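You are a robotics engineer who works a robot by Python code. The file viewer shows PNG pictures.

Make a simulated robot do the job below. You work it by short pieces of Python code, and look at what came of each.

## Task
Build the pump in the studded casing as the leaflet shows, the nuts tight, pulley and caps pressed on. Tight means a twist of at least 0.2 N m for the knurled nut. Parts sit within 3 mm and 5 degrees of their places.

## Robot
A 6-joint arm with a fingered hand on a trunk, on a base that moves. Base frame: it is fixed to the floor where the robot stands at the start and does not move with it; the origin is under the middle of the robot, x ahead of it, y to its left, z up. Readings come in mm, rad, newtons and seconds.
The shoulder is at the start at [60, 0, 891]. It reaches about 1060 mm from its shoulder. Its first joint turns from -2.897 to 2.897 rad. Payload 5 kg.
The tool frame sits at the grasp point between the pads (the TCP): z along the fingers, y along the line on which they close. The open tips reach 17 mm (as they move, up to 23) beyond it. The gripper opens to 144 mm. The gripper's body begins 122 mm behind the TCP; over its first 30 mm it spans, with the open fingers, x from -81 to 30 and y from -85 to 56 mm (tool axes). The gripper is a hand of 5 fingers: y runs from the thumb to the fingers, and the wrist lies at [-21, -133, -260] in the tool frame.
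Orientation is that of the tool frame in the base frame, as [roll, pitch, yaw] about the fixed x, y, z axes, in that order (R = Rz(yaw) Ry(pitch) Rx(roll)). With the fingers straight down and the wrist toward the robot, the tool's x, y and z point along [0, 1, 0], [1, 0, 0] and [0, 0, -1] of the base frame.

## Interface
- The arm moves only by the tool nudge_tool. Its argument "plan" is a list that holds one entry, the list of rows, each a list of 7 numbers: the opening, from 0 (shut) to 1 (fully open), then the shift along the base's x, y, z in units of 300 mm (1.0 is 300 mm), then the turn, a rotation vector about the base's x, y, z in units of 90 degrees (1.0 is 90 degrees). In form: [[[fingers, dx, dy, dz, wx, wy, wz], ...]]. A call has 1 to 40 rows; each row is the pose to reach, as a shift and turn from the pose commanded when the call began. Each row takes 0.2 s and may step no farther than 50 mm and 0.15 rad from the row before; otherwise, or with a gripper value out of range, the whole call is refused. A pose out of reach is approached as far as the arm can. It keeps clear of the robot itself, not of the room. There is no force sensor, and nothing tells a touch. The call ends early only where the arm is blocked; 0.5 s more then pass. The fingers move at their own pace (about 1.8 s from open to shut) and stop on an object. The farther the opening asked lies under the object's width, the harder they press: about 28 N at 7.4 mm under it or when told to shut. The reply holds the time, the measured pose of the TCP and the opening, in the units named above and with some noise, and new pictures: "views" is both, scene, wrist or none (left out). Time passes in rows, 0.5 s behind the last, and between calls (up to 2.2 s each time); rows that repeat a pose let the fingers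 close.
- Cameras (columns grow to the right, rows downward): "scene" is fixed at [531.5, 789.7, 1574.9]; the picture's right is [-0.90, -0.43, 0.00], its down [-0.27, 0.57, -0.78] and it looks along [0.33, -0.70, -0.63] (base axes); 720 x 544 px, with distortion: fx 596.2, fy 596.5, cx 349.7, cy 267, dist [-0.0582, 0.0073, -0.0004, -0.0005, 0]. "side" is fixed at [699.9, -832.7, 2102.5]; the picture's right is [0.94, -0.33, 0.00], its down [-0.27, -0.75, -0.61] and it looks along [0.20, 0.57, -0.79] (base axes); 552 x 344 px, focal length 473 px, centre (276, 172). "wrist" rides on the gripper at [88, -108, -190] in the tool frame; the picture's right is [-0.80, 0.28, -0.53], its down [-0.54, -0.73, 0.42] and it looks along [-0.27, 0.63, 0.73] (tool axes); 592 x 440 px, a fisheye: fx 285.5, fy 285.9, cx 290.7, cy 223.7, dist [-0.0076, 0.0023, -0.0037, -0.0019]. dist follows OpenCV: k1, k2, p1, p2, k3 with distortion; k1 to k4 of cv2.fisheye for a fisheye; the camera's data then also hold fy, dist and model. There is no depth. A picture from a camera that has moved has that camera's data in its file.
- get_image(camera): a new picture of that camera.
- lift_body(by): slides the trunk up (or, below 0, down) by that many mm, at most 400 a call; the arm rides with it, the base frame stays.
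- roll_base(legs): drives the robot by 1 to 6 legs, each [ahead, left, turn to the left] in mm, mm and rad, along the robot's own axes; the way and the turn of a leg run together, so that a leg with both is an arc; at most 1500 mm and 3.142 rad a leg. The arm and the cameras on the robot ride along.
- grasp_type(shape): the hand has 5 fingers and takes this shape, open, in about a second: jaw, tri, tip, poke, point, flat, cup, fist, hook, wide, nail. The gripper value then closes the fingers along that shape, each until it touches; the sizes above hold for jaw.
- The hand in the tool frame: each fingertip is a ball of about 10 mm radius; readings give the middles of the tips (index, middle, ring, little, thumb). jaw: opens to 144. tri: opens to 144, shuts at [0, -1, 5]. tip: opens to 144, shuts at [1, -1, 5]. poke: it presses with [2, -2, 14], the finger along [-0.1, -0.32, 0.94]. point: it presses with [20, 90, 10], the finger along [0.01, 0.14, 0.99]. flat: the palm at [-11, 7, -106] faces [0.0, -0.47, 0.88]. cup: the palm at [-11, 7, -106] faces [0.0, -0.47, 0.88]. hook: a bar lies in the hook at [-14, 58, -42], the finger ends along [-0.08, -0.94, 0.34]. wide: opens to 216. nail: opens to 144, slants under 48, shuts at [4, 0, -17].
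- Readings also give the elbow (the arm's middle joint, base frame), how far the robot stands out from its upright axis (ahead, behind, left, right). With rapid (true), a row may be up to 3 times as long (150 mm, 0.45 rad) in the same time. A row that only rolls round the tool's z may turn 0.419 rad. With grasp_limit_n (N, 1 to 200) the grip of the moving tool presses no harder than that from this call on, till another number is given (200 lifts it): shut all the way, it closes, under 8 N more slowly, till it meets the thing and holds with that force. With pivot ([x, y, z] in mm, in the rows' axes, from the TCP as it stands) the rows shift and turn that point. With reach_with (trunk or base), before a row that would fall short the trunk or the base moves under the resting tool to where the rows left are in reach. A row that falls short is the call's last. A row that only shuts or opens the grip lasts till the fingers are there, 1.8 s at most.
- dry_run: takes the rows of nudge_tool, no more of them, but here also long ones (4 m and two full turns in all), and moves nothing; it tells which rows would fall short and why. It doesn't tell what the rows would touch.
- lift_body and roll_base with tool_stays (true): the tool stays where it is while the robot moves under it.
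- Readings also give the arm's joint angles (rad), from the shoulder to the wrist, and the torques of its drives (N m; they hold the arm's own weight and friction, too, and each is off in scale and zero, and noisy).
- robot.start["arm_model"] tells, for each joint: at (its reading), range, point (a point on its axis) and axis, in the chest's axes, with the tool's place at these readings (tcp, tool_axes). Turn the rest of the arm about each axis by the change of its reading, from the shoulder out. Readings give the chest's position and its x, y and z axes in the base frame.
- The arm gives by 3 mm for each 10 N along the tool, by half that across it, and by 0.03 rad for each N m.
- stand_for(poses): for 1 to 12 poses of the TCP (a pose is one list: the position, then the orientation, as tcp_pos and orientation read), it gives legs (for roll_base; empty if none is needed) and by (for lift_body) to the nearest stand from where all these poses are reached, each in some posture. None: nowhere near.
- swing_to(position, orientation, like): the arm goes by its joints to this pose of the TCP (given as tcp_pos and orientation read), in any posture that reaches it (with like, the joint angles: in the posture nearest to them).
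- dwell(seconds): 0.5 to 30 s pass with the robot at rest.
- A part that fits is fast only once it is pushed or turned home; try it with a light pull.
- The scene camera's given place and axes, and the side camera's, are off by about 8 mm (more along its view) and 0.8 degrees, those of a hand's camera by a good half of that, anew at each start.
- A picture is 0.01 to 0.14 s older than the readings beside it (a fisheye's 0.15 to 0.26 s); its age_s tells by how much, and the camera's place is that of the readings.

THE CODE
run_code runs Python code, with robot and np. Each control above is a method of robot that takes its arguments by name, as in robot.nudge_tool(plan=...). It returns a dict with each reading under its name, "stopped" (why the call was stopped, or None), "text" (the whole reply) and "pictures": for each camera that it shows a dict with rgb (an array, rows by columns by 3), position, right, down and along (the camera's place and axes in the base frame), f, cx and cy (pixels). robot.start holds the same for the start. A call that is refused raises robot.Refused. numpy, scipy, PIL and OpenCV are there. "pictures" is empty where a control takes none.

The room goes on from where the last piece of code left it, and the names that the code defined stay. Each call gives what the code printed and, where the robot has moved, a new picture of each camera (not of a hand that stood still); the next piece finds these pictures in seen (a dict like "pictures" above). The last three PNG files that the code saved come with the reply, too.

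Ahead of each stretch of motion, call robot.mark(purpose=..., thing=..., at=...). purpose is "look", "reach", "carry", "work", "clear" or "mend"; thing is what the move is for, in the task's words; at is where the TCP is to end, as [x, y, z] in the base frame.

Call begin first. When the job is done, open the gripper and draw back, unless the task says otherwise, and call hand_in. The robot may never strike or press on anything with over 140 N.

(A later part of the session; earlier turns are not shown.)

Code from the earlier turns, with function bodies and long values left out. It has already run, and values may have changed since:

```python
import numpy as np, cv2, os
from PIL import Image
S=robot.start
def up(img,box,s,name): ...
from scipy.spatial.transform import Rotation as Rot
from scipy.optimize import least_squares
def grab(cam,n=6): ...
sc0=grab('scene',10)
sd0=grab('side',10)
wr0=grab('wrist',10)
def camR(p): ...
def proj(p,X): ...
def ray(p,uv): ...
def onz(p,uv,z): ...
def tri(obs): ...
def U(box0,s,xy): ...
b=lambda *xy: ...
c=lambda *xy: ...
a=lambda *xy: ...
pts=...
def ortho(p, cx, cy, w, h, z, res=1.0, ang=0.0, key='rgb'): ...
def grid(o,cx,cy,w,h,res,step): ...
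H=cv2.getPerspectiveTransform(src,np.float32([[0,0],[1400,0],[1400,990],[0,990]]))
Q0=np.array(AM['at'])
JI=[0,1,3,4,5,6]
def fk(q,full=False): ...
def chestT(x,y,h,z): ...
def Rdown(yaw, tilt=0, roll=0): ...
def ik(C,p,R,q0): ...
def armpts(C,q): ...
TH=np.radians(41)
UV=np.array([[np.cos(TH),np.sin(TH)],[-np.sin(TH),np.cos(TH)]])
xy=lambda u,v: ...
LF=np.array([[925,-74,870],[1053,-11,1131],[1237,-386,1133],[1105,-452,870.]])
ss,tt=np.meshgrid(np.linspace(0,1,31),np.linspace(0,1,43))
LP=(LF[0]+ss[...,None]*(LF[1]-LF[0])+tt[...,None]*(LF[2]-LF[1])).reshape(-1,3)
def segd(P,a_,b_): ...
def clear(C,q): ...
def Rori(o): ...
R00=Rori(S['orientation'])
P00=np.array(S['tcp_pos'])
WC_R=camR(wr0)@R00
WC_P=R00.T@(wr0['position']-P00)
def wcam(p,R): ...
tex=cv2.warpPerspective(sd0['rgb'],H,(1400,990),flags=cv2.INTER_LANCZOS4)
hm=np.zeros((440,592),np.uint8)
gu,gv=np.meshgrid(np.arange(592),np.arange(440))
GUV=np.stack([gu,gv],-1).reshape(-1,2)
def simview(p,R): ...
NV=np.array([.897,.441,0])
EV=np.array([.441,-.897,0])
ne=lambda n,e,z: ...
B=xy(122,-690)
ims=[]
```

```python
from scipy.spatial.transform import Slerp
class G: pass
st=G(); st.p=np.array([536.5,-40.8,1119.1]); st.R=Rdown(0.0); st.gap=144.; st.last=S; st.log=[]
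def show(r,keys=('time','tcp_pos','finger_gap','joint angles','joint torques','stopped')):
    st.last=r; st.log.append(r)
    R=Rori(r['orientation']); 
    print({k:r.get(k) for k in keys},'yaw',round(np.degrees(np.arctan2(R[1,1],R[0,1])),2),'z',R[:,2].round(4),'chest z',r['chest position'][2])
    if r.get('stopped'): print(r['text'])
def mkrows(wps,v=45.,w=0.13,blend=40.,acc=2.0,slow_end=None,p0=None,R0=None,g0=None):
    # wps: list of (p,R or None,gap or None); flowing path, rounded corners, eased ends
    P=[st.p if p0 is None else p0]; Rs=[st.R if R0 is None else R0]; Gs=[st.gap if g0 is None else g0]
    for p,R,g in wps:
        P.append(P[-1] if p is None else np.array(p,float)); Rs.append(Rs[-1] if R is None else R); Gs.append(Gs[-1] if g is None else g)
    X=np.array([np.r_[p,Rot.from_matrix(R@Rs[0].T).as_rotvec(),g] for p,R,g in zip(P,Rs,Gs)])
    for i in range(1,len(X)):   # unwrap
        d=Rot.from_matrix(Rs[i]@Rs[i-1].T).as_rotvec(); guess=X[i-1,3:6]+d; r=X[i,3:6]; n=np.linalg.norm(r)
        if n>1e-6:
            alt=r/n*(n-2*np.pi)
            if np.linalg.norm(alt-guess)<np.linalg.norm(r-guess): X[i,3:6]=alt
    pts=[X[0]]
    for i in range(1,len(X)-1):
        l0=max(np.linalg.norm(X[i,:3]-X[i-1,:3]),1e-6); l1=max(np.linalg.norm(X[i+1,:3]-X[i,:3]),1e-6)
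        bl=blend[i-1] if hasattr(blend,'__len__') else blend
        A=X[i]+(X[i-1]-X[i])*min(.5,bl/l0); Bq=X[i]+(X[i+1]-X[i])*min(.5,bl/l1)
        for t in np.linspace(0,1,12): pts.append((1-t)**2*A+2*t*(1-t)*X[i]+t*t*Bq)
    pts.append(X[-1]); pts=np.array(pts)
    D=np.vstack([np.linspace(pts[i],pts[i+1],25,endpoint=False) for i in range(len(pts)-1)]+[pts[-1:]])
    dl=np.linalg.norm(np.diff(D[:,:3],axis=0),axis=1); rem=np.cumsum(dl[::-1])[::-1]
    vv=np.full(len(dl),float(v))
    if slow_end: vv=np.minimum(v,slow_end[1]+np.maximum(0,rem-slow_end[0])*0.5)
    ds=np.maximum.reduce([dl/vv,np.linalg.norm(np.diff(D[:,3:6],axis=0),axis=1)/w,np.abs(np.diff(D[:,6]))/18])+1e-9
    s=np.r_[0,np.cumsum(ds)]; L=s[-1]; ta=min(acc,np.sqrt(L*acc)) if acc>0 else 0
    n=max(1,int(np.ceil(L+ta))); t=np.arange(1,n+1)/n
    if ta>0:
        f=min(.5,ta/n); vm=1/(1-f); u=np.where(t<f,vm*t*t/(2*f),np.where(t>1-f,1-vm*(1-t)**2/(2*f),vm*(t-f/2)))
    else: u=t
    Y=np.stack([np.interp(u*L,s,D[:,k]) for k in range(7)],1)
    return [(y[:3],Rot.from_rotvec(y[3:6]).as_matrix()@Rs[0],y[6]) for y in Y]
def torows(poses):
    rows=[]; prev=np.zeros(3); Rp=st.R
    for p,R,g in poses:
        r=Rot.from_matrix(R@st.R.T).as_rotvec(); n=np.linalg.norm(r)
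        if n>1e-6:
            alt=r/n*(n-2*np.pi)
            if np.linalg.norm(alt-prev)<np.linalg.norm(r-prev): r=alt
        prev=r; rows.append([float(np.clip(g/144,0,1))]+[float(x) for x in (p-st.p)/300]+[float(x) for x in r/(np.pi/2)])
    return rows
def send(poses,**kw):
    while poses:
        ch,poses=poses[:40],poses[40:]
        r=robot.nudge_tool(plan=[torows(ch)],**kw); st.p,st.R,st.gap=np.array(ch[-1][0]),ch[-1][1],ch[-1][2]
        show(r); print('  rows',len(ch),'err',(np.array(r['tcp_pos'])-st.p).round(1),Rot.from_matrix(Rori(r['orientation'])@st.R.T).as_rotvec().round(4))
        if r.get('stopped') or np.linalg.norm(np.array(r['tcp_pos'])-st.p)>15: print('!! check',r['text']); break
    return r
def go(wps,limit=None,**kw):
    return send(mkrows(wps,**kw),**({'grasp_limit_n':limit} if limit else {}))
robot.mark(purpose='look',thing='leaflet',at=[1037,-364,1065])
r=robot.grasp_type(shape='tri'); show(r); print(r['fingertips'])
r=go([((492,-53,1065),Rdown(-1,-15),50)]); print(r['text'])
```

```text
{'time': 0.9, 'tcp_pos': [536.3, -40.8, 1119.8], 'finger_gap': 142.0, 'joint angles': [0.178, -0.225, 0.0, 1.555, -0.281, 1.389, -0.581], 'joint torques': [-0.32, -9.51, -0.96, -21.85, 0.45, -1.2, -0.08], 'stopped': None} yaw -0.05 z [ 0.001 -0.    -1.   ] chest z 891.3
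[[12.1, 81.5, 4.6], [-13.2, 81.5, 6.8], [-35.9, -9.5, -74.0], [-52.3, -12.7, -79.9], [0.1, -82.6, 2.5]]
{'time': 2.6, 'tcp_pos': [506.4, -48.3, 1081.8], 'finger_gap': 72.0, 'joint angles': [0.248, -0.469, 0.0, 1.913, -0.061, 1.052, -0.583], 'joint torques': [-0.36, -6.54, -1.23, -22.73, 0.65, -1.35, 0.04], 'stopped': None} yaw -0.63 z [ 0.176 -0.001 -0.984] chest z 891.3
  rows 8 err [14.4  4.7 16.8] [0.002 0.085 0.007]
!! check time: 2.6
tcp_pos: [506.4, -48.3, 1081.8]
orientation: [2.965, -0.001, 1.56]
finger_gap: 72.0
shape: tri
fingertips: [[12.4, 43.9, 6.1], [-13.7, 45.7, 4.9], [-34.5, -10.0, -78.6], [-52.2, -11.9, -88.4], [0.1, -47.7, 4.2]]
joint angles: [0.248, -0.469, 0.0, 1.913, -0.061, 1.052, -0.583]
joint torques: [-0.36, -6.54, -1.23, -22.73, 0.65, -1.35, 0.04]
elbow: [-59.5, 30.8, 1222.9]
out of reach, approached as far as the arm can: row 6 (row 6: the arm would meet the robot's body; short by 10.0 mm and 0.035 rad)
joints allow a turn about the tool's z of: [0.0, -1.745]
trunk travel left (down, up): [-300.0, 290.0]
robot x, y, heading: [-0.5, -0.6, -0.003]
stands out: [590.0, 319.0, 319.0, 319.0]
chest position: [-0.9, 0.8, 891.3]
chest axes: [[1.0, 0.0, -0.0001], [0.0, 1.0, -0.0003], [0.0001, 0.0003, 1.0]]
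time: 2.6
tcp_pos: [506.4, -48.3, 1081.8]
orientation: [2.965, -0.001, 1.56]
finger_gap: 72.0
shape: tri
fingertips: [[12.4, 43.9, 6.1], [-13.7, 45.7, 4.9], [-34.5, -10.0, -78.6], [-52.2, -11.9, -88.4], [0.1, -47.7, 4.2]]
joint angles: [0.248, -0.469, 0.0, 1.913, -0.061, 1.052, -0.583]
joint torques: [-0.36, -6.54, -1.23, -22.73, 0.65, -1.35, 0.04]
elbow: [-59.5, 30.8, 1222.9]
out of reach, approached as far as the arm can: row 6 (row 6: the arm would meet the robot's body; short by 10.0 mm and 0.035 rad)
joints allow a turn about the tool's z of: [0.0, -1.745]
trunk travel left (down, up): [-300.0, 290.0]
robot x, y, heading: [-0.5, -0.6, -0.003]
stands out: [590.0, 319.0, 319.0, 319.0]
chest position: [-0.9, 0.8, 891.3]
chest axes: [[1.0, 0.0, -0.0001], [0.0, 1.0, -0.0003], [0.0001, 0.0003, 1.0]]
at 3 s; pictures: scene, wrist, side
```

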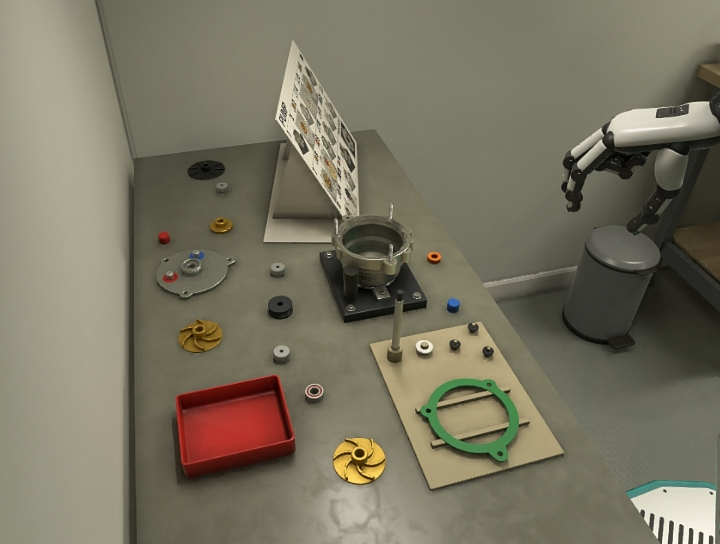

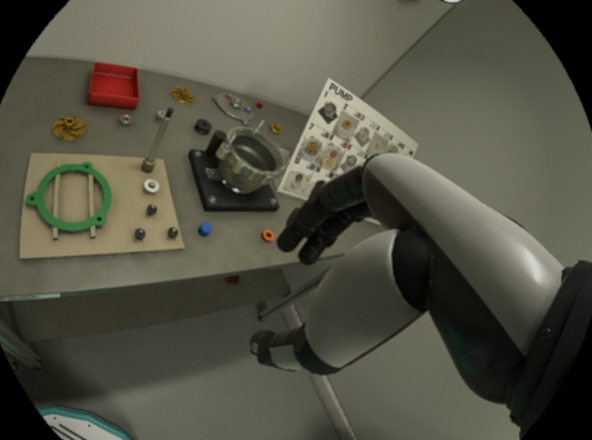

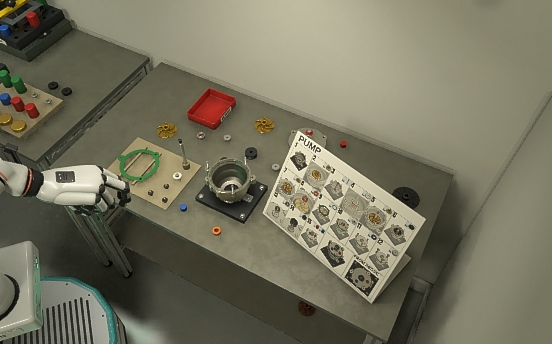

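```python
def tcp_from(p):
    R=camR(p).T@WC_R; return p['position']-R@WC_P,R
ps=[robot.get_image(camera='wrist')['pictures']['wrist'] for i in range(8)]
for p in ps:
    t,R=tcp_from(p); print(t.round(2),Rot.from_matrix(R).as_euler('xyz').round(4))
wr1=grab('wrist',8); sc1=grab('scene',6); sd1=grab('side',6); tips1=np.array(st.last['fingertips'])
st.p,st.R=tcp_from(wr1); st.gap=72.
def dry(poses):
    r=robot.dry_run(plan=[torows(poses)]); print(r['text']); return r
r=dry([(st.p+[0,0,-10],st.R,72)]); print(r.keys())
up(sc1['rgb'],(540,70,720,250),6,'a.png')
up(wr1['rgb'],(220,140,420,400),4,'b.png')
```

```text
[ 505.59  -47.39 1084.  ] [2.963 0.002 1.563]
[ 505.59  -47.39 1084.  ] [2.963 0.002 1.563]
[ 505.59  -47.39 1084.  ] [2.963 0.002 1.563]
[ 505.59  -47.39 1084.  ] [2.963 0.002 1.563]
[ 505.59  -47.39 1084.  ] [2.963 0.002 1.563]
[ 505.59  -47.39 1084.  ] [2.963 0.002 1.563]
[ 505.59  -47.39 1084.  ] [2.963 0.002 1.563]
[ 505.59  -47.39 1084.  ] [2.963 0.002 1.563]
would fall short: row 1 (row 1: the arm would meet the robot's body; short by 7.0 mm and 0.0 rad; the last pose is in reach with the trunk moved by -50.0 mm; with reach_with the robot looks for a place from which the rows are in reach)
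fingertips at the last pose, as now bent (base frame): [[547.0, -38.0, 1075.0], [548.0, -63.0, 1076.0], [481.0, -84.0, 1149.0], [479.0, -100.0, 1158.0], [461.0, -49.0, 1061.0]]
dict_keys(['stopped', 'text', 'would fall short', 'fingertips at the last pose, as now bent (base frame)', 'pictures'])
at 3 s; pictures: scene, wrist, side, a.png, b.png
```

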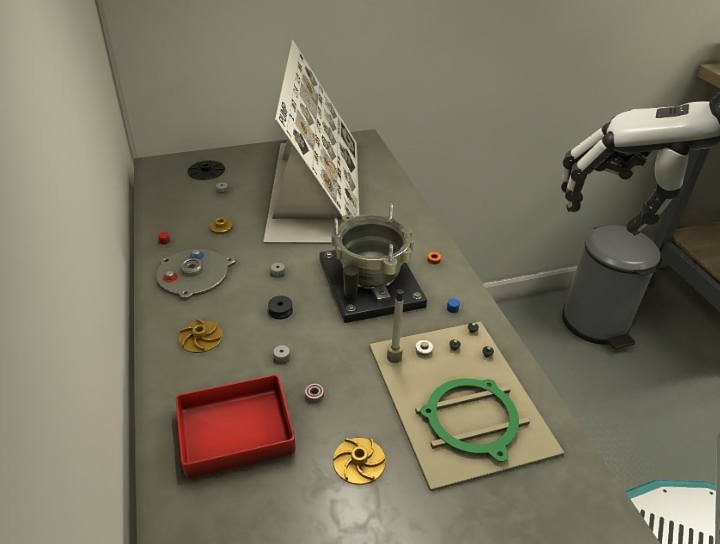

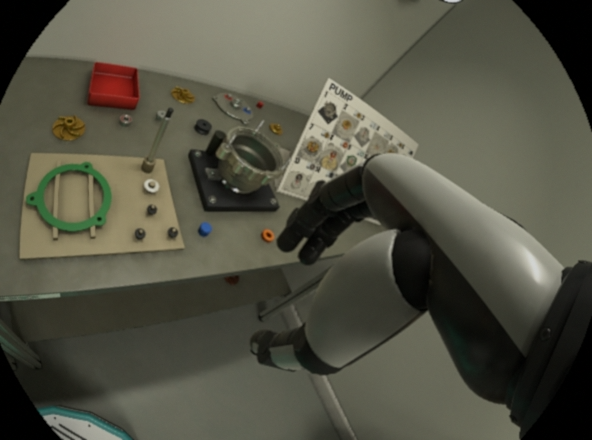

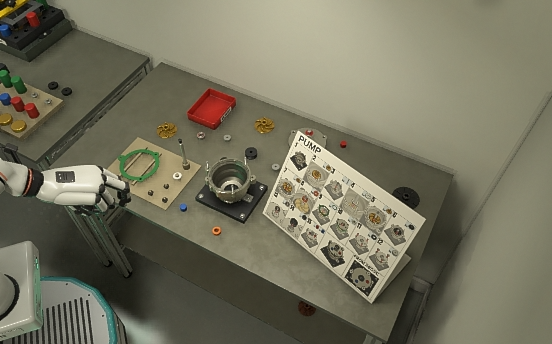

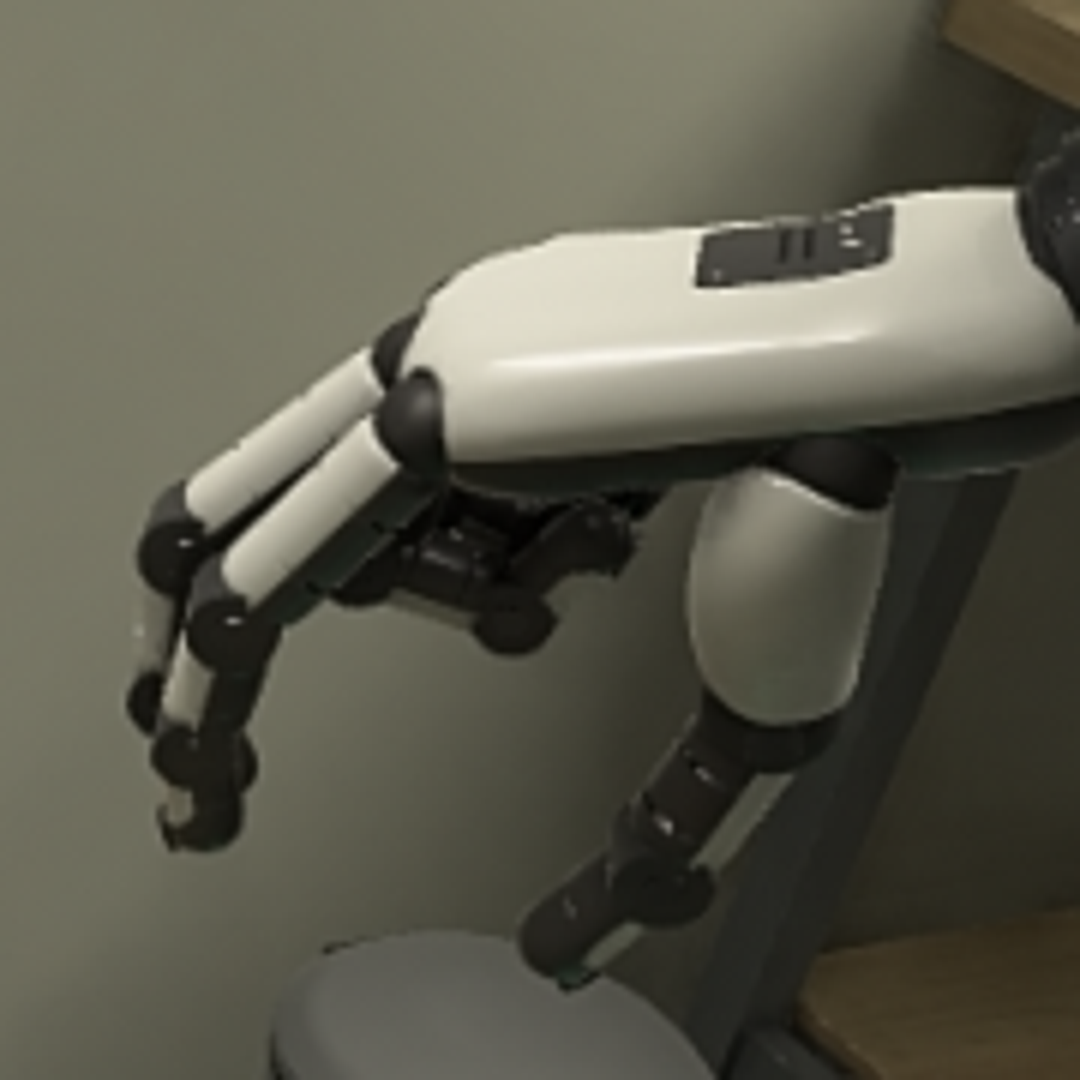

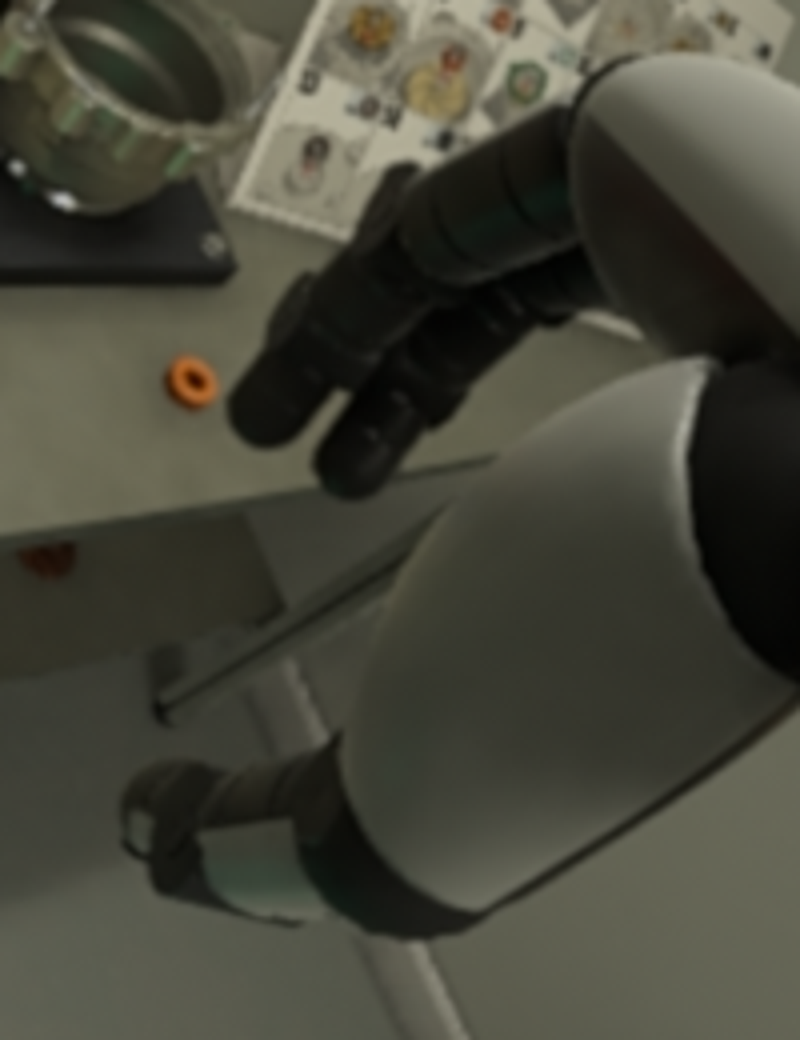

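```python
def leg(frm,to):
    th=to[2]-frm[2]; d=np.array(to[:2])-np.array(frm[:2]); an=-frm[2]-th/2
    k=1 if abs(th)<1e-6 else (th/2)/np.sin(th/2)
    return [float(k*(d[0]*np.cos(an)-d[1]*np.sin(an))),float(k*(d[0]*np.sin(an)+d[1]*np.cos(an))),float(th)]
L=leg([0,0,0],[545,-441,np.radians(15)]); print(L)
robot.mark(purpose='look',thing='leaflet',at=[1046,-356,1084])
r=robot.roll_base(legs=[L]); show(r); print(r['text'])
wr2=grab('wrist',10); sc2=grab('scene',6); sd2=grab('side',6); tips2=np.array(r['fingertips'])
print(tcp_from(wr2))
up(wr2['rgb'],(0,0,400,370),3.4,'a.png')
```

```text
[484.1568641095136, -509.8186459121099, 0.2617993877991494]
{'time': 6.6, 'tcp_pos': [1044.7, -350.0, 1083.3], 'finger_gap': 64.9, 'joint angles': [0.248, -0.469, 0.0, 1.911, -0.063, 1.056, -0.583], 'joint torques': [-0.79, -6.21, -0.77, -22.93, 0.61, -1.4, 0.06], 'stopped': None} yaw 14.5 z [ 0.169  0.045 -0.985] chest z 891.6
time: 6.6
tcp_pos: [1044.7, -350.0, 1083.3]
orientation: [2.966, -0.001, 1.824]
finger_gap: 64.9
shape: tri
fingertips: [[12.1, 42.4, 5.9], [-13.2, 43.9, 5.2], [-35.0, -10.1, -78.2], [-52.2, -11.9, -88.4], [-0.4, -43.7, 4.8]]
joint angles: [0.248, -0.469, 0.0, 1.911, -0.063, 1.056, -0.583]
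joint torques: [-0.79, -6.21, -0.77, -22.93, 0.61, -1.4, 0.06]
elbow: [475.8, -421.4, 1225.5]
trunk travel left (down, up): [-300.0, 290.0]
robot x, y, heading: [543.8, -433.9, 0.265]
stands out: [589.0, 319.0, 319.0, 319.0]
chest position: [544.4, -434.8, 891.6]
chest axes: [[0.9654, 0.2609, 0.0], [-0.2609, 0.9654, -0.0004], [-0.0001, 0.0004, 1.0]]
(array([1044.165, -350.563, 1083.501]), array([[-0.253,  0.952,  0.17 ],
       [ 0.967,  0.249,  0.045],
       [ 0.   ,  0.176, -0.984]]))
at 7 s; pictures: scene, wrist, side, a.png
```

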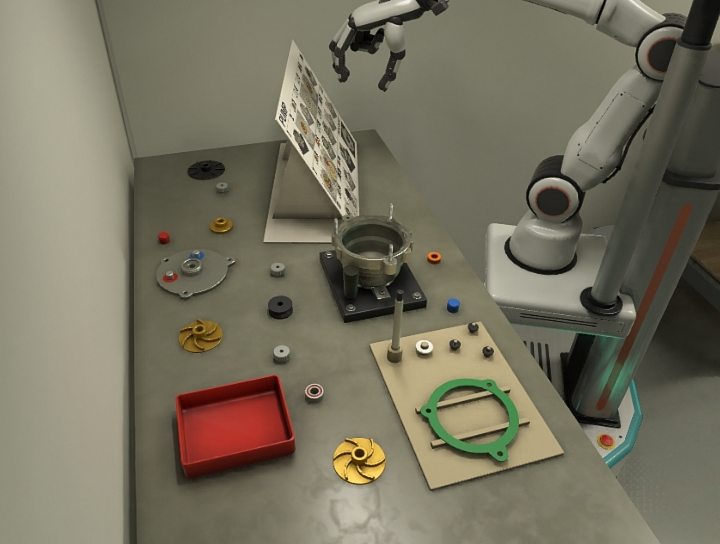

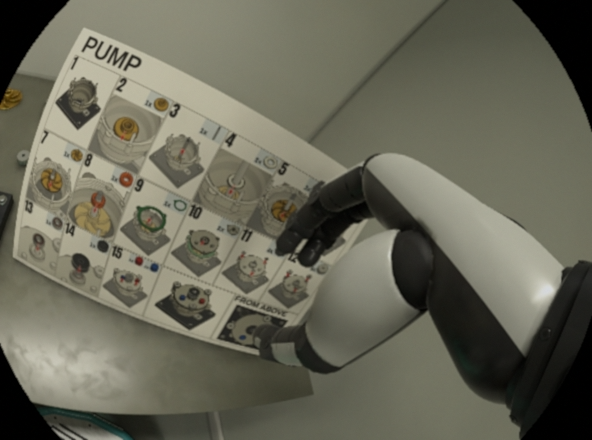

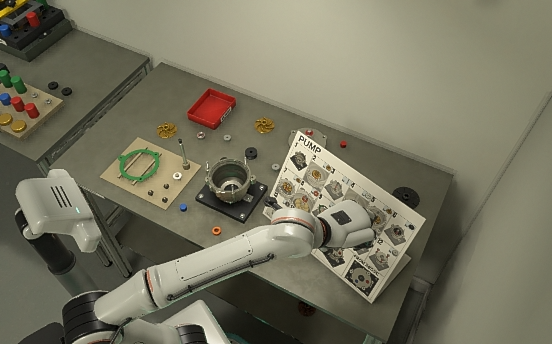

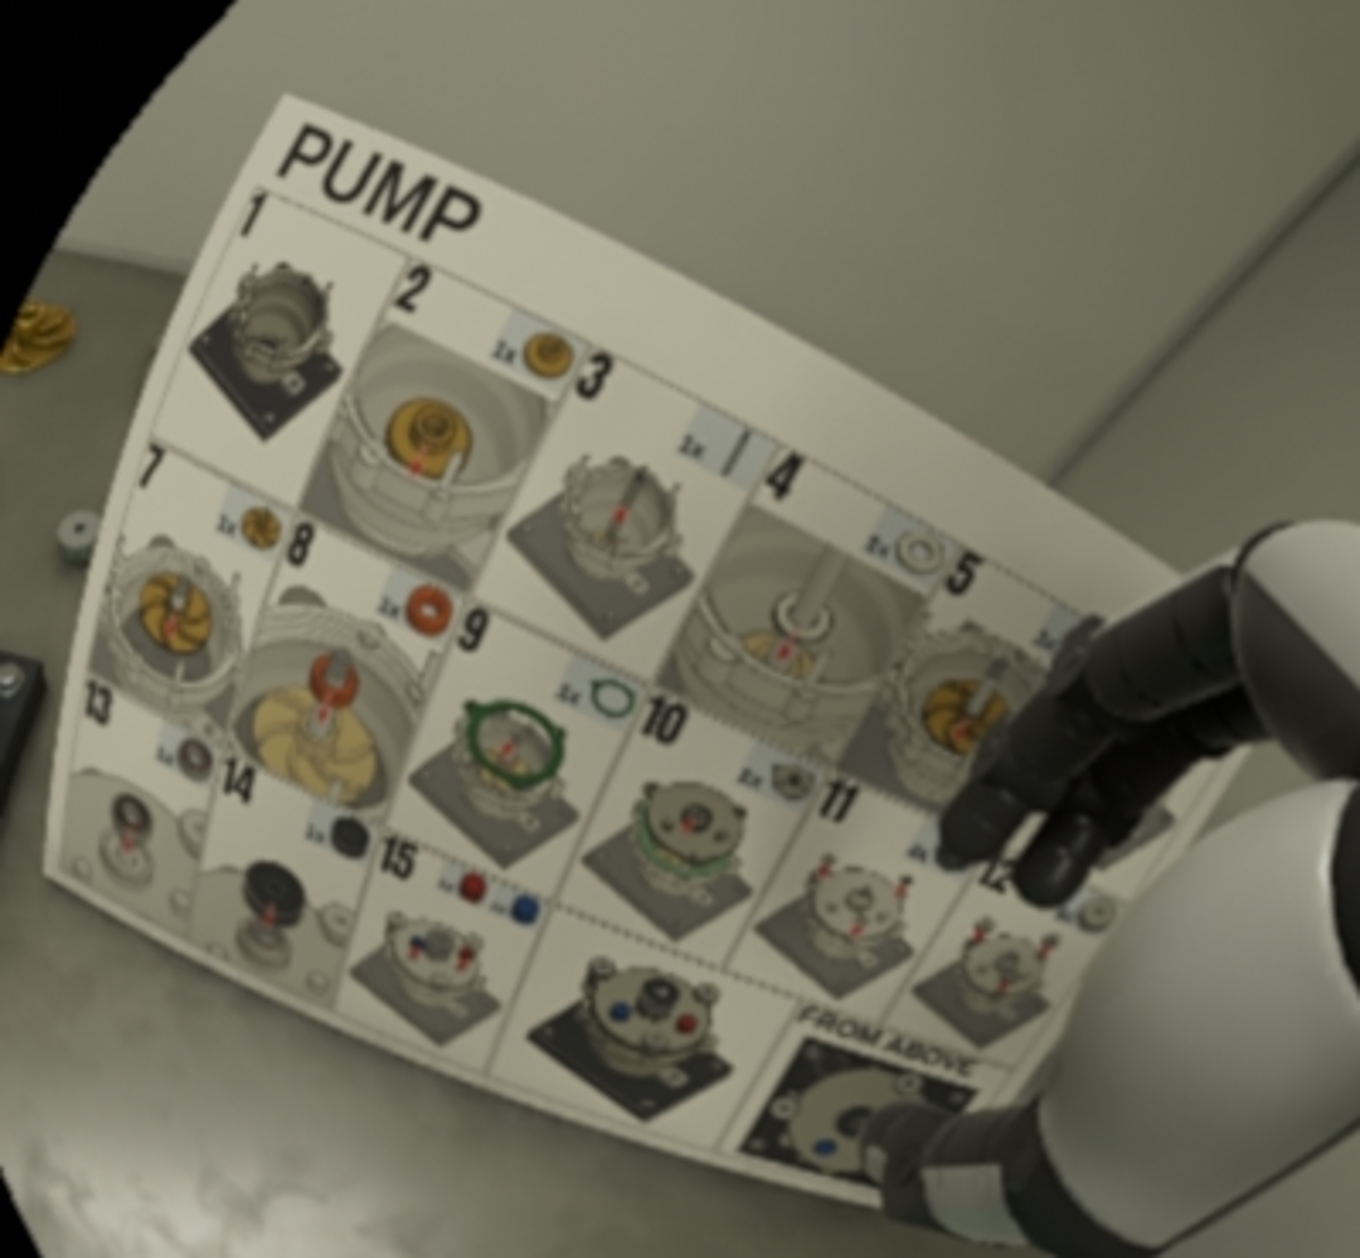

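```python
CAL={'scene':np.zeros(6),'side':np.zeros(6),'wrist':np.zeros(6)}
def kind(p): return 'wrist' if p.get('model')=='fisheye' else ('scene' if p.get('model')=='radial' else 'side')
def cc(p,cal=None,dp=None):
    x=(cal or CAL)[kind(p)]; q=dict(p); R=camR(p)
    q['position']=p['position']+R.T@x[:3]
    if dp is None: dp=p.get('dp')
    R2=Rot.from_rotvec(x[3:]/1000).as_matrix()@R
    if dp is not None:
        t0,_=tcp_from(p); D=Rot.from_rotvec(dp[3:]/1000).as_matrix()
        q['position']=t0+dp[:3]+D@(q['position']-t0); R2=R2@D.T
    q['right'],q['down'],q['along']=R2; return q
w0=lambda *xy:U((20,35),4,xy); w2=lambda *xy:U((0,0),3.4,xy); w1=lambda *xy:U((220,140),4,xy); s1=lambda *xy:U((540,70),6,xy); s0=lambda *xy:U((500,0),5,xy)
OBS=[]
for k,(u,v) in pts.items():
    if k.startswith('leaf'): continue
    OBS+= [(sc0,k,u,.5),(sd0,k,v,.5)]
for k,v in dict(orange=(1023,789),blue=(766,772),red=(1044,197),pulley=(789,312),nutA=(614,275),bear=(462,310),imp1=(230,344),imp2=(718,162),wwash=(556,602),shafttop=(609,313),boardc1=(613,481),boardc2=(678,857),boardc3=(82,492),bolt2=(800,652),stud2=(886,403),stud3=(1021,322),bush=(1107,298)).items(): OBS.append((wr0,k,w0(*v),.5))
lf=lambda *xy:U((250,30),5,xy); c8=lambda *xy:U((140,150),8,xy)
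OBS+=[(sc0,'bush',c8(645,563),.5),(sc0,'leafTL',lf(128,441),.5),(sd0,'leafTL',a(290,63),.5),(wr2,'leafTL',w2(286,95),.5),(wr0,'leafTL',U((280,55),6,(409,73)),.5),(sc0,'leafTR',lf(214,48),.5),(sd0,'leafTR',a(1056,598),.5),(wr0,'leafTR',U((280,55),6,(987,490)),.5),
 (wr2,'leafBL',w2(46,874),.7),(sd0,'leafBL',a(77,559),.5),(wr0,'leafBL',U((280,55),6,(68,764)),.7),(wr2,'nutB',w2(79,527),.5),(wr2,'bolt1',w2(8,680),.8)]
t1,R1=tcp_from(wr1); tips0=np.array(S['fingertips'])
KN=[(wr1,t1+R1@tips1[0],w1(268,408),1.),(wr1,t1+R1@tips1[1],w1(355,458),1.),(sc1,t1+R1@tips1[4],s1(558,937),1.),(sc1,t1+R1@tips1[0],s1(205,815),1.),(sc0,P00+R00@tips0[4],s0(730,1015),1.),(sc0,P00+R00@tips0[0],s0(163,897),1.)]
def bundle(OBS,KN):
    names=sorted({o[1] for o in OBS}); X0=[tri([(cc(o[0]),o[2]) for o in OBS if o[1]==n])[0] for n in names]
    def unpack(x): return {'scene':x[:6],'side':x[6:12],'wrist':x[12:18]},dict(zip(names,x[18:].reshape(-1,3)))
    def f(x):
        cal,P=unpack(x); cs={}; res=[]
        for p,n,uv,s in OBS+KN:
            if id(p) not in cs: cs[id(p)]=cc(p,cal)
            res.append((proj(cs[id(p)],P[n] if isinstance(n,str) else n)[0]-uv)/s)
        pr=np.r_[x[:6]/[5,5,10,9,9,9],x[6:12]/[5,5,10,9,9,9],x[12:18]/[3,3,5,5,5,5]]
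        return np.r_[np.ravel(res),pr]
    s=least_squares(f,np.r_[CAL['scene'],CAL['side'],CAL['wrist'],np.ravel(X0)],loss='soft_l1',f_scale=1.5)
    cal,P=unpack(s.x); return cal,P,s
cal,PP,s=bundle(OBS,KN); print(cal); 
for k,v in PP.items(): print(k,v.round(1))
rr=s.fun[:-18].reshape(-1,2); print('rms',rr.std()); print([(kind(o[0]),o[1] if isinstance(o[1],str) else 'tip',r_.round(1)) for o,r_ in zip(OBS+KN,rr) if np.abs(r_).max()>1.3])
CAL=cal
```

```text
{'scene': array([-2.487, -1.834,  2.881,  5.036, -5.924, 11.598]), 'side': array([-0.391,  1.499, -1.376,  3.609,  1.295, -6.109]), 'wrist': array([ 2.542, -2.448, -2.924, -3.802, -1.677,  1.567])}
bear [820.1 296.5 874. ]
blue [694.3  22.8 877.2]
boardc1 [787.9 167.7 867.6]
boardc2 [640.1  36.9 866.6]
boardc3 [610.7 368.3 867.7]
bolt1 [945.7   5.6 881.6]
bolt2 [755.8  39.1 882.4]
bush [1194.5    2.1  879.5]
diff [1363.5 -175.8  874.6]
imp1 [713.7 367.1 881. ]
imp2 [1046.2  272.7  879.9]
leafBL [920.  -79.7 868.3]
leafTL [1054.4  -12.9 1126.5]
leafTR [1238.4 -387.9 1123.8]
nutA [903.1 251.9 876.8]
nutB [1016.8   74.   876.8]
orange [769.5 -91.2 872.2]
pulley [959.8 160.2 878.6]
red [1269.3   90.1  876.7]
shafttop [ 741.   178.1 1007.2]
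stud1 [ 844.5  -39.  1000.2]
stud2 [799.1  70.5 999.2]
stud3 [910.   45.5 999.1]
wwash [703.3 144.4 883. ]
rms 0.43346526792076046
[('side', 'shafttop', array([-0.2, -1.4])), ('side', 'stud3', array([0.1, 1.5])), ('wrist', 'boardc1', array([-1.4, -0.1]))]
at 7 s; pictures: none, as the robot has not moved
```

```python
from scipy.ndimage import map_coordinates, gaussian_filter
def circ(c,r,n=72,R=None,a0=0,a1=360):
    t=np.radians(np.linspace(a0,a1,n,endpoint=(a1-a0)%360!=0)); P=np.stack([r*np.cos(t),r*np.sin(t),0*t],1)
    return np.array(c,float)+(P if R is None else P@R.T)
def view(p,cen,half,s,curves=(),marks=(),gam=1.0,raw=False):
    q=p if raw else cc(p); c_=np.array(cen,float)
    if len(c_)==3: c_=proj(q,c_)[0]
    hx,hy=(half,half) if np.isscalar(half) else half
    x0,y0=int(round(c_[0]-hx)),int(round(c_[1]-hy)); W,Hh=int(2*hx*s),int(2*hy*s)
    uu,vv=np.meshgrid((np.arange(W)+.5)/s-.5+x0,(np.arange(Hh)+.5)/s-.5+y0)
    im=cv2.remap(p.get('f32',p['rgb'].astype(np.float32)),uu.astype(np.float32),vv.astype(np.float32),cv2.INTER_CUBIC)
    im=(255*np.clip(im/255,0,1)**gam).astype(np.uint8).copy()
    cols=[(0,255,255),(255,0,255),(0,255,0),(255,60,60),(255,255,0),(90,130,255)]
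    for i,cv in enumerate(curves):
        uv=(proj(q,cv)-[x0,y0]+.5)*s-.5
        for u in uv: cv2.circle(im,(int(u[0]*16),int(u[1]*16)),14,cols[i%6],-1,cv2.LINE_AA,4)
    for m in marks:
        u=(proj(q,m)[0]-[x0,y0]+.5)*s-.5; cv2.drawMarker(im,(int(round(u[0])),int(round(u[1]))),(255,0,0),cv2.MARKER_CROSS,12,1)
    cv2.putText(im,f'{kind(p)} o=({x0},{y0}) s={s}',(3,12),0,.42,(255,255,255),1,cv2.LINE_AA)
    return im
def sheet(ims,name='a.png',cols=None):
    cols=cols or len(ims); h=max(i.shape[0] for i in ims); w=max(i.shape[1] for i in ims); rows=-(-len(ims)//cols)
    o=np.zeros((h*rows,w*cols,3),np.uint8)
    for k,i in enumerate(ims): o[k//cols*h:k//cols*h+i.shape[0],k%cols*w:k%cols*w+i.shape[1]]=i
    Image.fromarray(o).save(name)
stu=np.array([PP['stud1'],PP['stud2'],PP['stud3']]); 
s=least_squares(lambda x:np.linalg.norm(stu[:,:2]-x[:2],axis=1)-x[2],[850,25,65]); print(s.x,np.degrees(np.arctan2(stu[:,1]-s.x[1],stu[:,0]-s.x[0])))
CC=np.r_[s.x[:2],960]
sheet([view(sd0,CC-[0,0,30],40,11,gam=.8),view(sc0,CC-[0,0,20],55,8,gam=.8)],'a.png')
sheet([view(wr0,CC-[0,0,20],50,9,gam=.7),view(wr1,CC-[0,0,20],50,9,gam=.7)],'b.png')
sheet([view(wr2,(126,128),36,12),view(wr2,(78,100),36,12)],'c.png')
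```

```text
[847.421  26.401  65.46 ] [-92.554 137.598  16.92 ]
at 7 s; pictures: a.png, b.png, c.png
```

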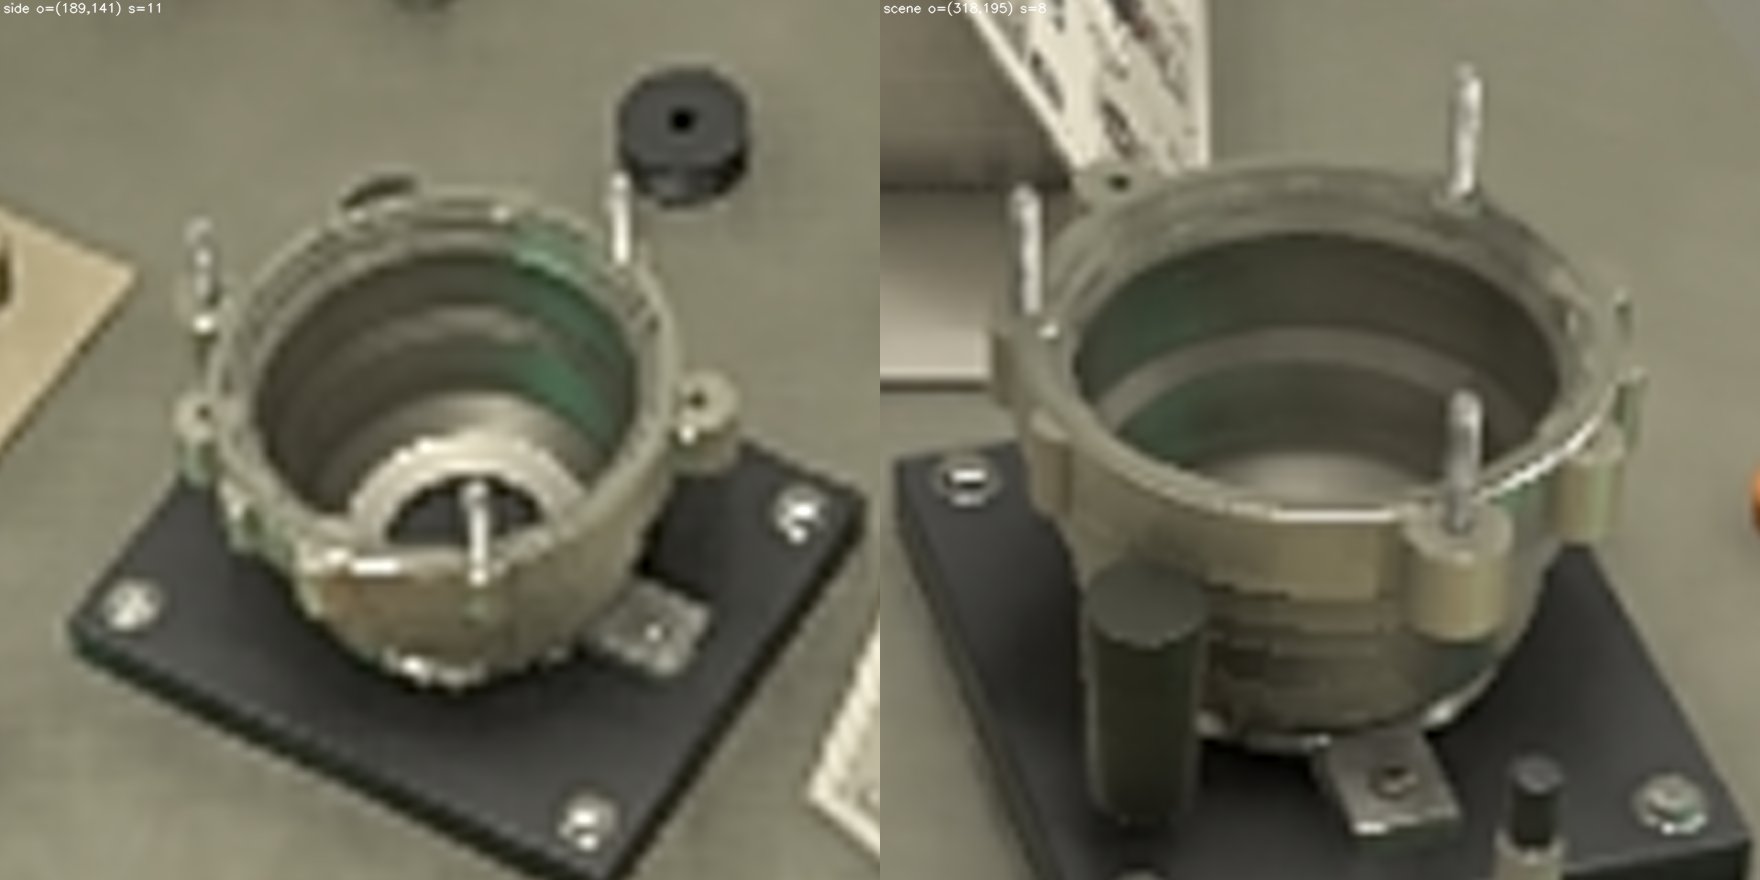

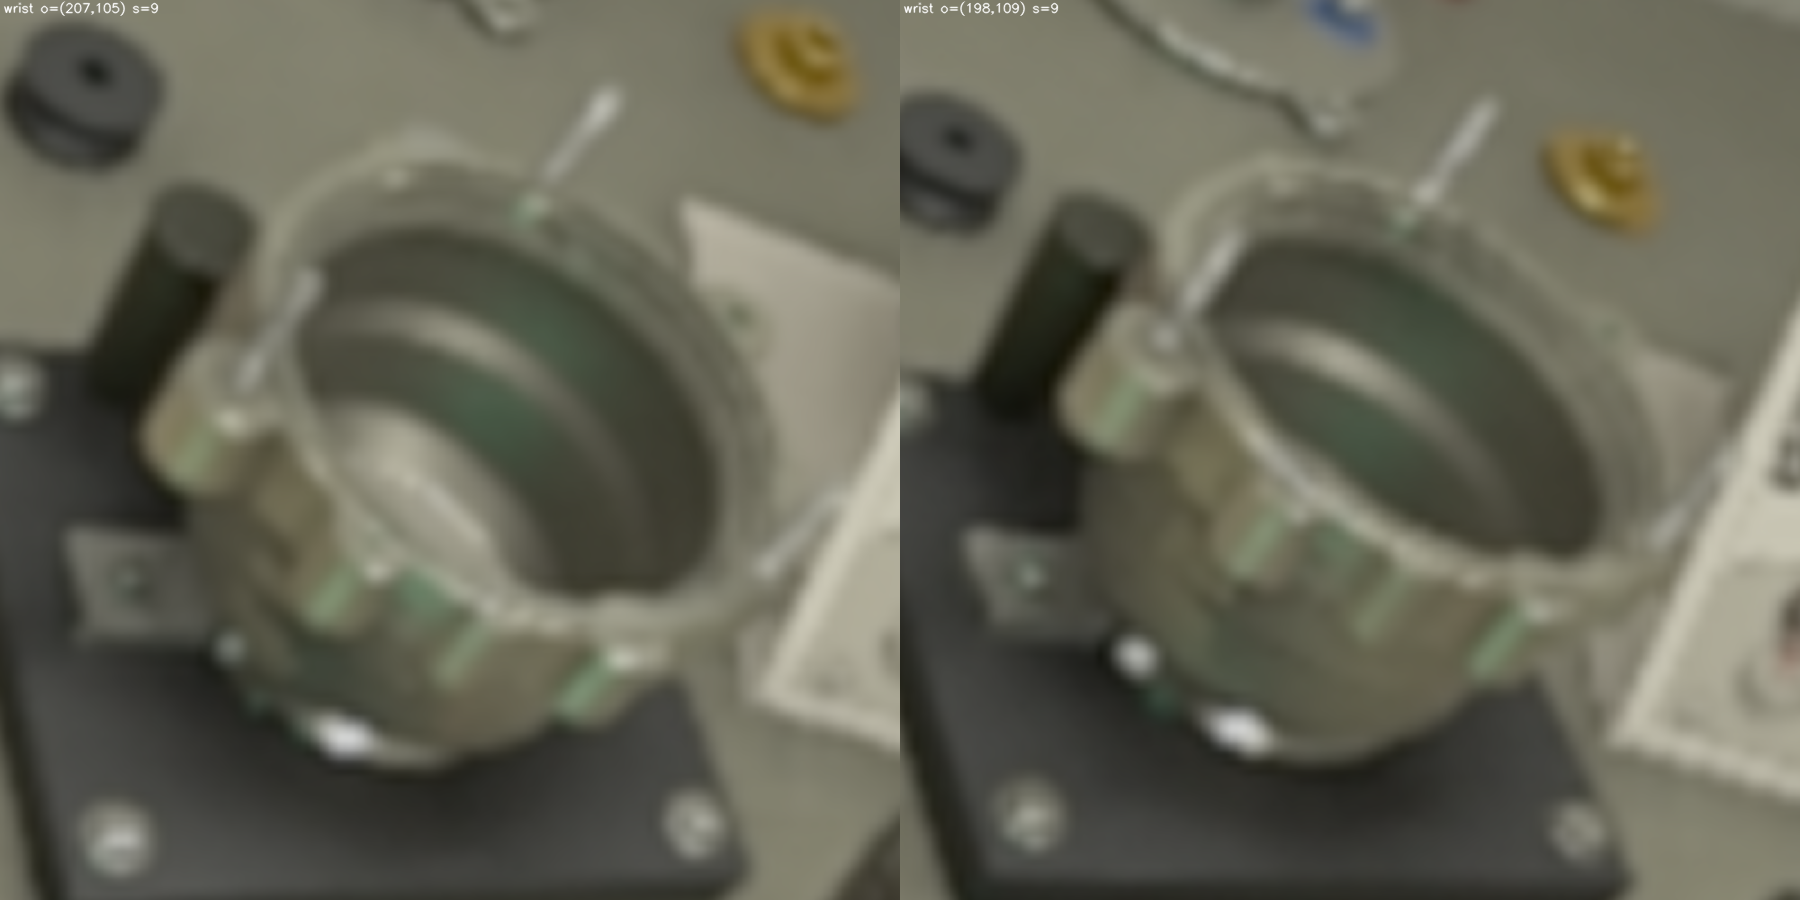

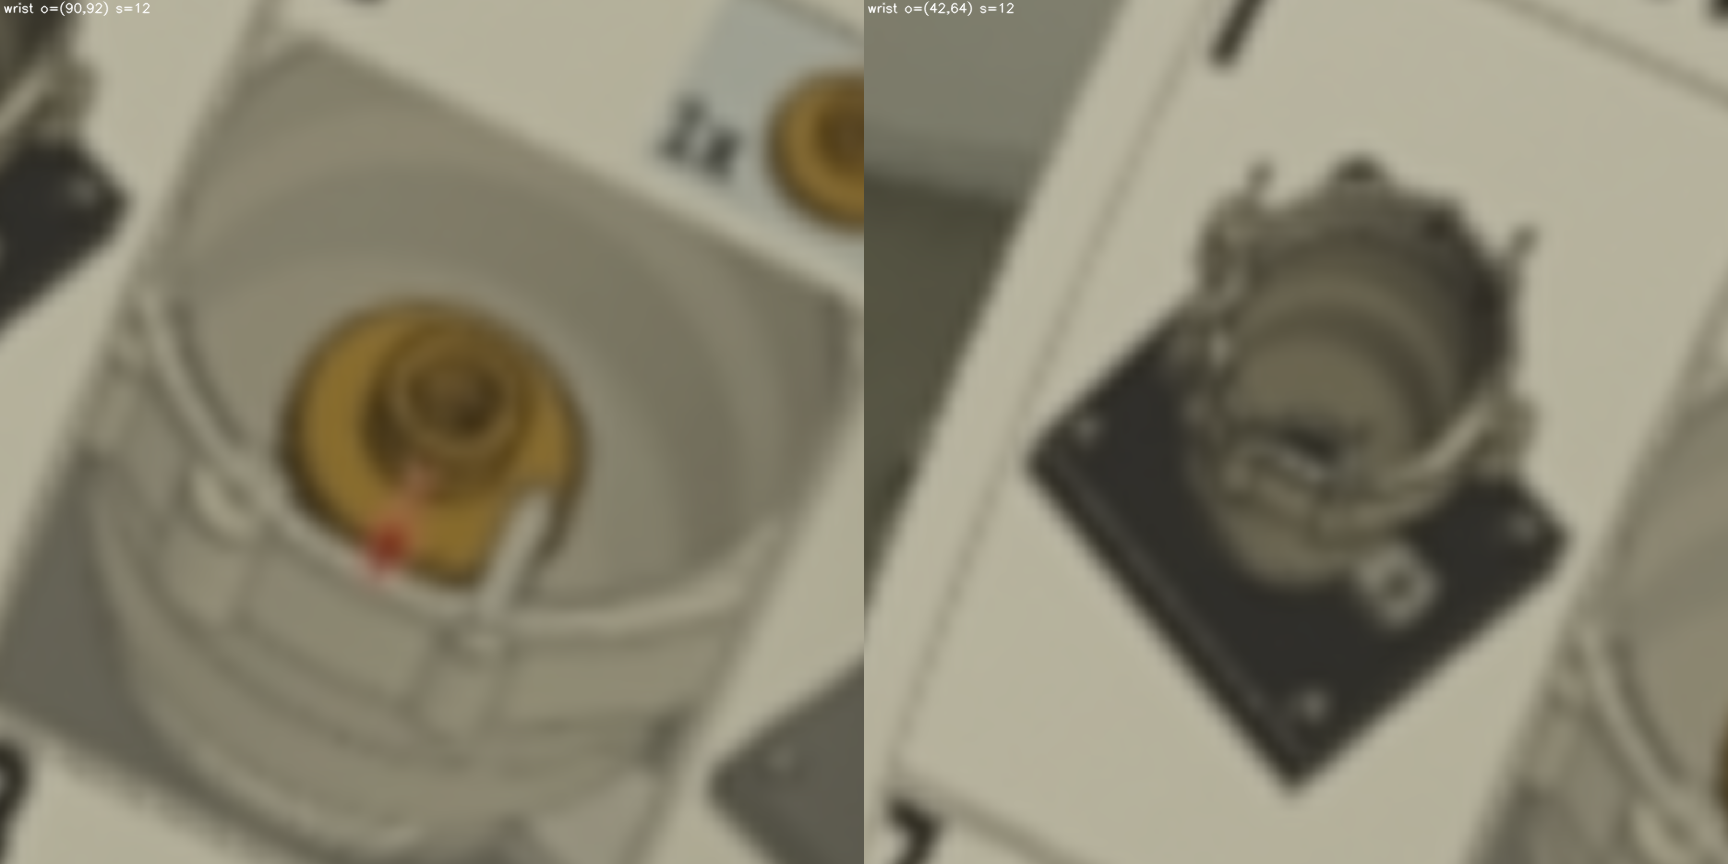

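```python
def edges(p,q,P3,rng,pol=0,wv=None,sm=0.0,ming=2.0,closed=None):
    # for a sampled 3D curve: normal offsets to the strongest edge. pol>0: brighter to the curve's left-normal side (outside for ccw-from-above circles seen from above)
    uv=proj(q,P3); t=np.gradient(uv,axis=0); t/=np.linalg.norm(t,axis=1)[:,None]+1e-12; nrm=np.stack([-t[:,1],t[:,0]],1)
    ds=np.arange(-rng-.75,rng+.751,.125); img=p.get('f32'); img=p['rgb'].astype(np.float32) if img is None else img
    prof=0
    for o_ in(-.5,0,.5):
        Q=uv[:,None]+nrm[:,None]*ds[None,:,None]+t[:,None]*o_
        prof=prof+cv2.remap(img,Q[...,0].astype(np.float32),Q[...,1].astype(np.float32),cv2.INTER_CUBIC)/3
    g=(prof[:,8:]-prof[:,:-8]); d=ds[4:-4]
    if wv is not None: m=g@np.array(wv,float)*(pol if pol else 1); m=m if pol else np.abs(m)
    elif pol: m=g.mean(-1)*pol
    else: m=np.linalg.norm(g,axis=-1)/3**.5
    k=np.argmax(m,1); ok=(k>0)&(k<len(d)-1); k=np.clip(k,1,len(d)-2); i=np.arange(len(k)); pk=m[i,k]; ok&=pk>ming
    off=np.zeros(len(k))
    for j in i:
        if not ok[j]: continue
        lo=hi=k[j]; th=.6*pk[j]
        while lo>0 and m[j,lo-1]>th: lo-=1
        while hi<len(d)-1 and m[j,hi+1]>th: hi+=1
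        w_=m[j,lo:hi+1]-th; off[j]=(w_@d[lo:hi+1])/w_.sum()
    return uv+nrm*off[:,None],nrm,ok,pk
def efit(model,x0,rngs=(3,2,1.5,1.2),prior=None,verbose=True,cams=None):
    # model(x)-> list of dict(p=picture,P=points,pol,wv,mask,w); 
    x=np.array(x0,float); x0=x.copy()
    for rg in rngs:
        E=[]
        for cv in model(x):
            q=cv.get('q') or cc(cv['p']); e,n_,ok,pk=edges(cv['p'],q,cv['P'],rg,cv.get('pol',0),cv.get('wv'),ming=cv.get('ming',2.0))
            if cv.get('mask') is not None: ok&=cv['mask']
            E.append((q,e,n_,ok,cv.get('w',1.)*np.clip(pk/15,.3,1)))
        def f(x):
            r=[(((proj(cv.get('q') or q,cv['P'])-e)*n_).sum(1)*w_)[ok] for cv,(q,e,n_,ok,w_) in zip(model(x),E)]
            if prior is not None: r.append((x-x0)/np.array(prior,float)*.25)
            return np.concatenate(r)
        s=least_squares(f,x,loss='soft_l1',f_scale=.25); x=s.x
    J=s.jac; sd=np.sqrt(np.diag(np.linalg.pinv(J.T@J)))*max(np.median(np.abs(s.fun))*1.5,.05)*2
    if verbose: print('fit',x.round(2),'+-',sd.round(2),'n',[int(e[3].sum()) for e in E],'med',np.median(np.abs(s.fun)).round(3))
    return x
def az(p,c): d=cc(p)['position']-np.array(c); return np.degrees(np.arctan2(d[1],d[0]))
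# manual seeds
def seed(obs,x0,fix=None):
    def f(x):
        r=[]
        for p,uv in obs:
            X=onz(cc(p),uv,x[3]); r+=list(np.hypot(X[:,0]-x[0],X[:,1]-x[1])-x[2])
        if fix is not None: r+=list((x[:2]-fix)*3)
        return r
    s=least_squares(f,x0); print(s.x.round(1),np.round(s.fun,1)); return s.x
A1=lambda L:[U((189,141),11,v) for v in L]; A2=lambda L:[U((318,195),8,(v[0]-880,v[1])) for v in L]; B1=lambda L:[U((207,105),9,v) for v in L]; B2=lambda L:[U((198,109),9,(v[0]-900,v[1])) for v in L]
k2=seed([(sd0,A1([(257,410),(300,310),(450,250),(590,305),(640,400)])),(sc0,A2([(1075,360),(1150,272),(1320,232),(1490,280),(1560,370)])),(wr0,B1([(300,300),(420,228),(600,305),(720,490)])),(wr1,B2([(1300,238),(1490,335),(1603,510)]))],[847,26,50,965])
k1=seed([(sd0,A1([(207,380),(270,245),(450,183),(680,380)])),(sc0,A2([(1310,165),(1615,350),(1350,520),(1150,487),(1520,485)])),(wr0,B1([(258,265),(340,165),(650,240),(775,460)]))],[847,26,60,975])
k3=seed([(sd0,A1([(450,305),(340,350)])),(sc0,A2([(1310,326),(1150,357),(1470,368)])),(wr0,B1([(400,300),(560,360)])),(wr1,B2([(1290,320),(1450,395)]))],[847,26,50,943],k2[:2])
k4=seed([(sd0,A1([(460,338),(350,395)])),(sc0,A2([(1310,358),(1150,395),(1470,402)])),(wr0,B1([(390,333),(540,392)])),(wr1,B2([(1280,350),(1430,420)]))],[847,26,45,937],k2[:2])
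k5=seed([(sd0,A1([(465,392),(400,410),(560,420)])),(sc0,A2([(1310,455),(1220,470),(1400,477)])),(wr0,B1([(380,405),(500,490)]))],[847,26,45,900],k2[:2])
k6=seed([(sd0,A1([(465,435),(350,520),(400,452),(540,455),(585,500)])),(wr0,B1([(400,468),(490,550)]))],[847,26,35,885],k2[:2])
k7=seed([(sd0,A1([(465,473),(385,540),(405,497),(520,490),(542,520)]))],[847,26,23,885],k2[:2])
cvs=[circ([k[0],k[1],k[3]],k[2]) for k in(k1,k2,k3,k4,k6,k7)]
sheet([view(sd0,CC-[0,0,30],40,11,cvs,gam=.8),view(sc0,CC-[0,0,20],55,8,cvs,gam=.8)],'a.png')
```

```text
[850.2  22.8  52.5 956. ] [-0.6  0.9  0.9 -1.6  1.1  0.7 -0.4  0.7  0.1 -0.3 -2.1  0.2 -1.4  1.3  2.9 -2.1 -0.2]
[850.8  25.2  64.3 968.2] [-0.2  2.1  0.9  1.3 -0.6 -0.  -0.1  0.1  1.7 -2.8 -2.3  1.5 -1.7]
[850.6  23.3  46.  937.9] [ 1.1 -0.4 -3.8  0.6 -1.3 -0.1  2.4  0.1  1.3  1.2  1.6]
[850.8  22.8  39.6 933.1] [-0.2 -3.5 -3.5  2.3  1.3  0.8  0.8  1.3  0.7  1.7  0.1]
[850.4  23.2  44.7 899.1] [ 0.8 -0.7 -0.9  0.2 -1.3 -1.7  3.6 -0.   0.7  1.2]
[850.4  22.7  34.1 894.7] [-0.3 -1.   0.2 -0.8  1.4  0.9 -0.3  0.7 -0.2]
[850.2  22.8  22.6 891.4] [ 0.   0.   0.2 -0.3  0.  -0.1  0. ]
at 7 s; pictures: a.png
```

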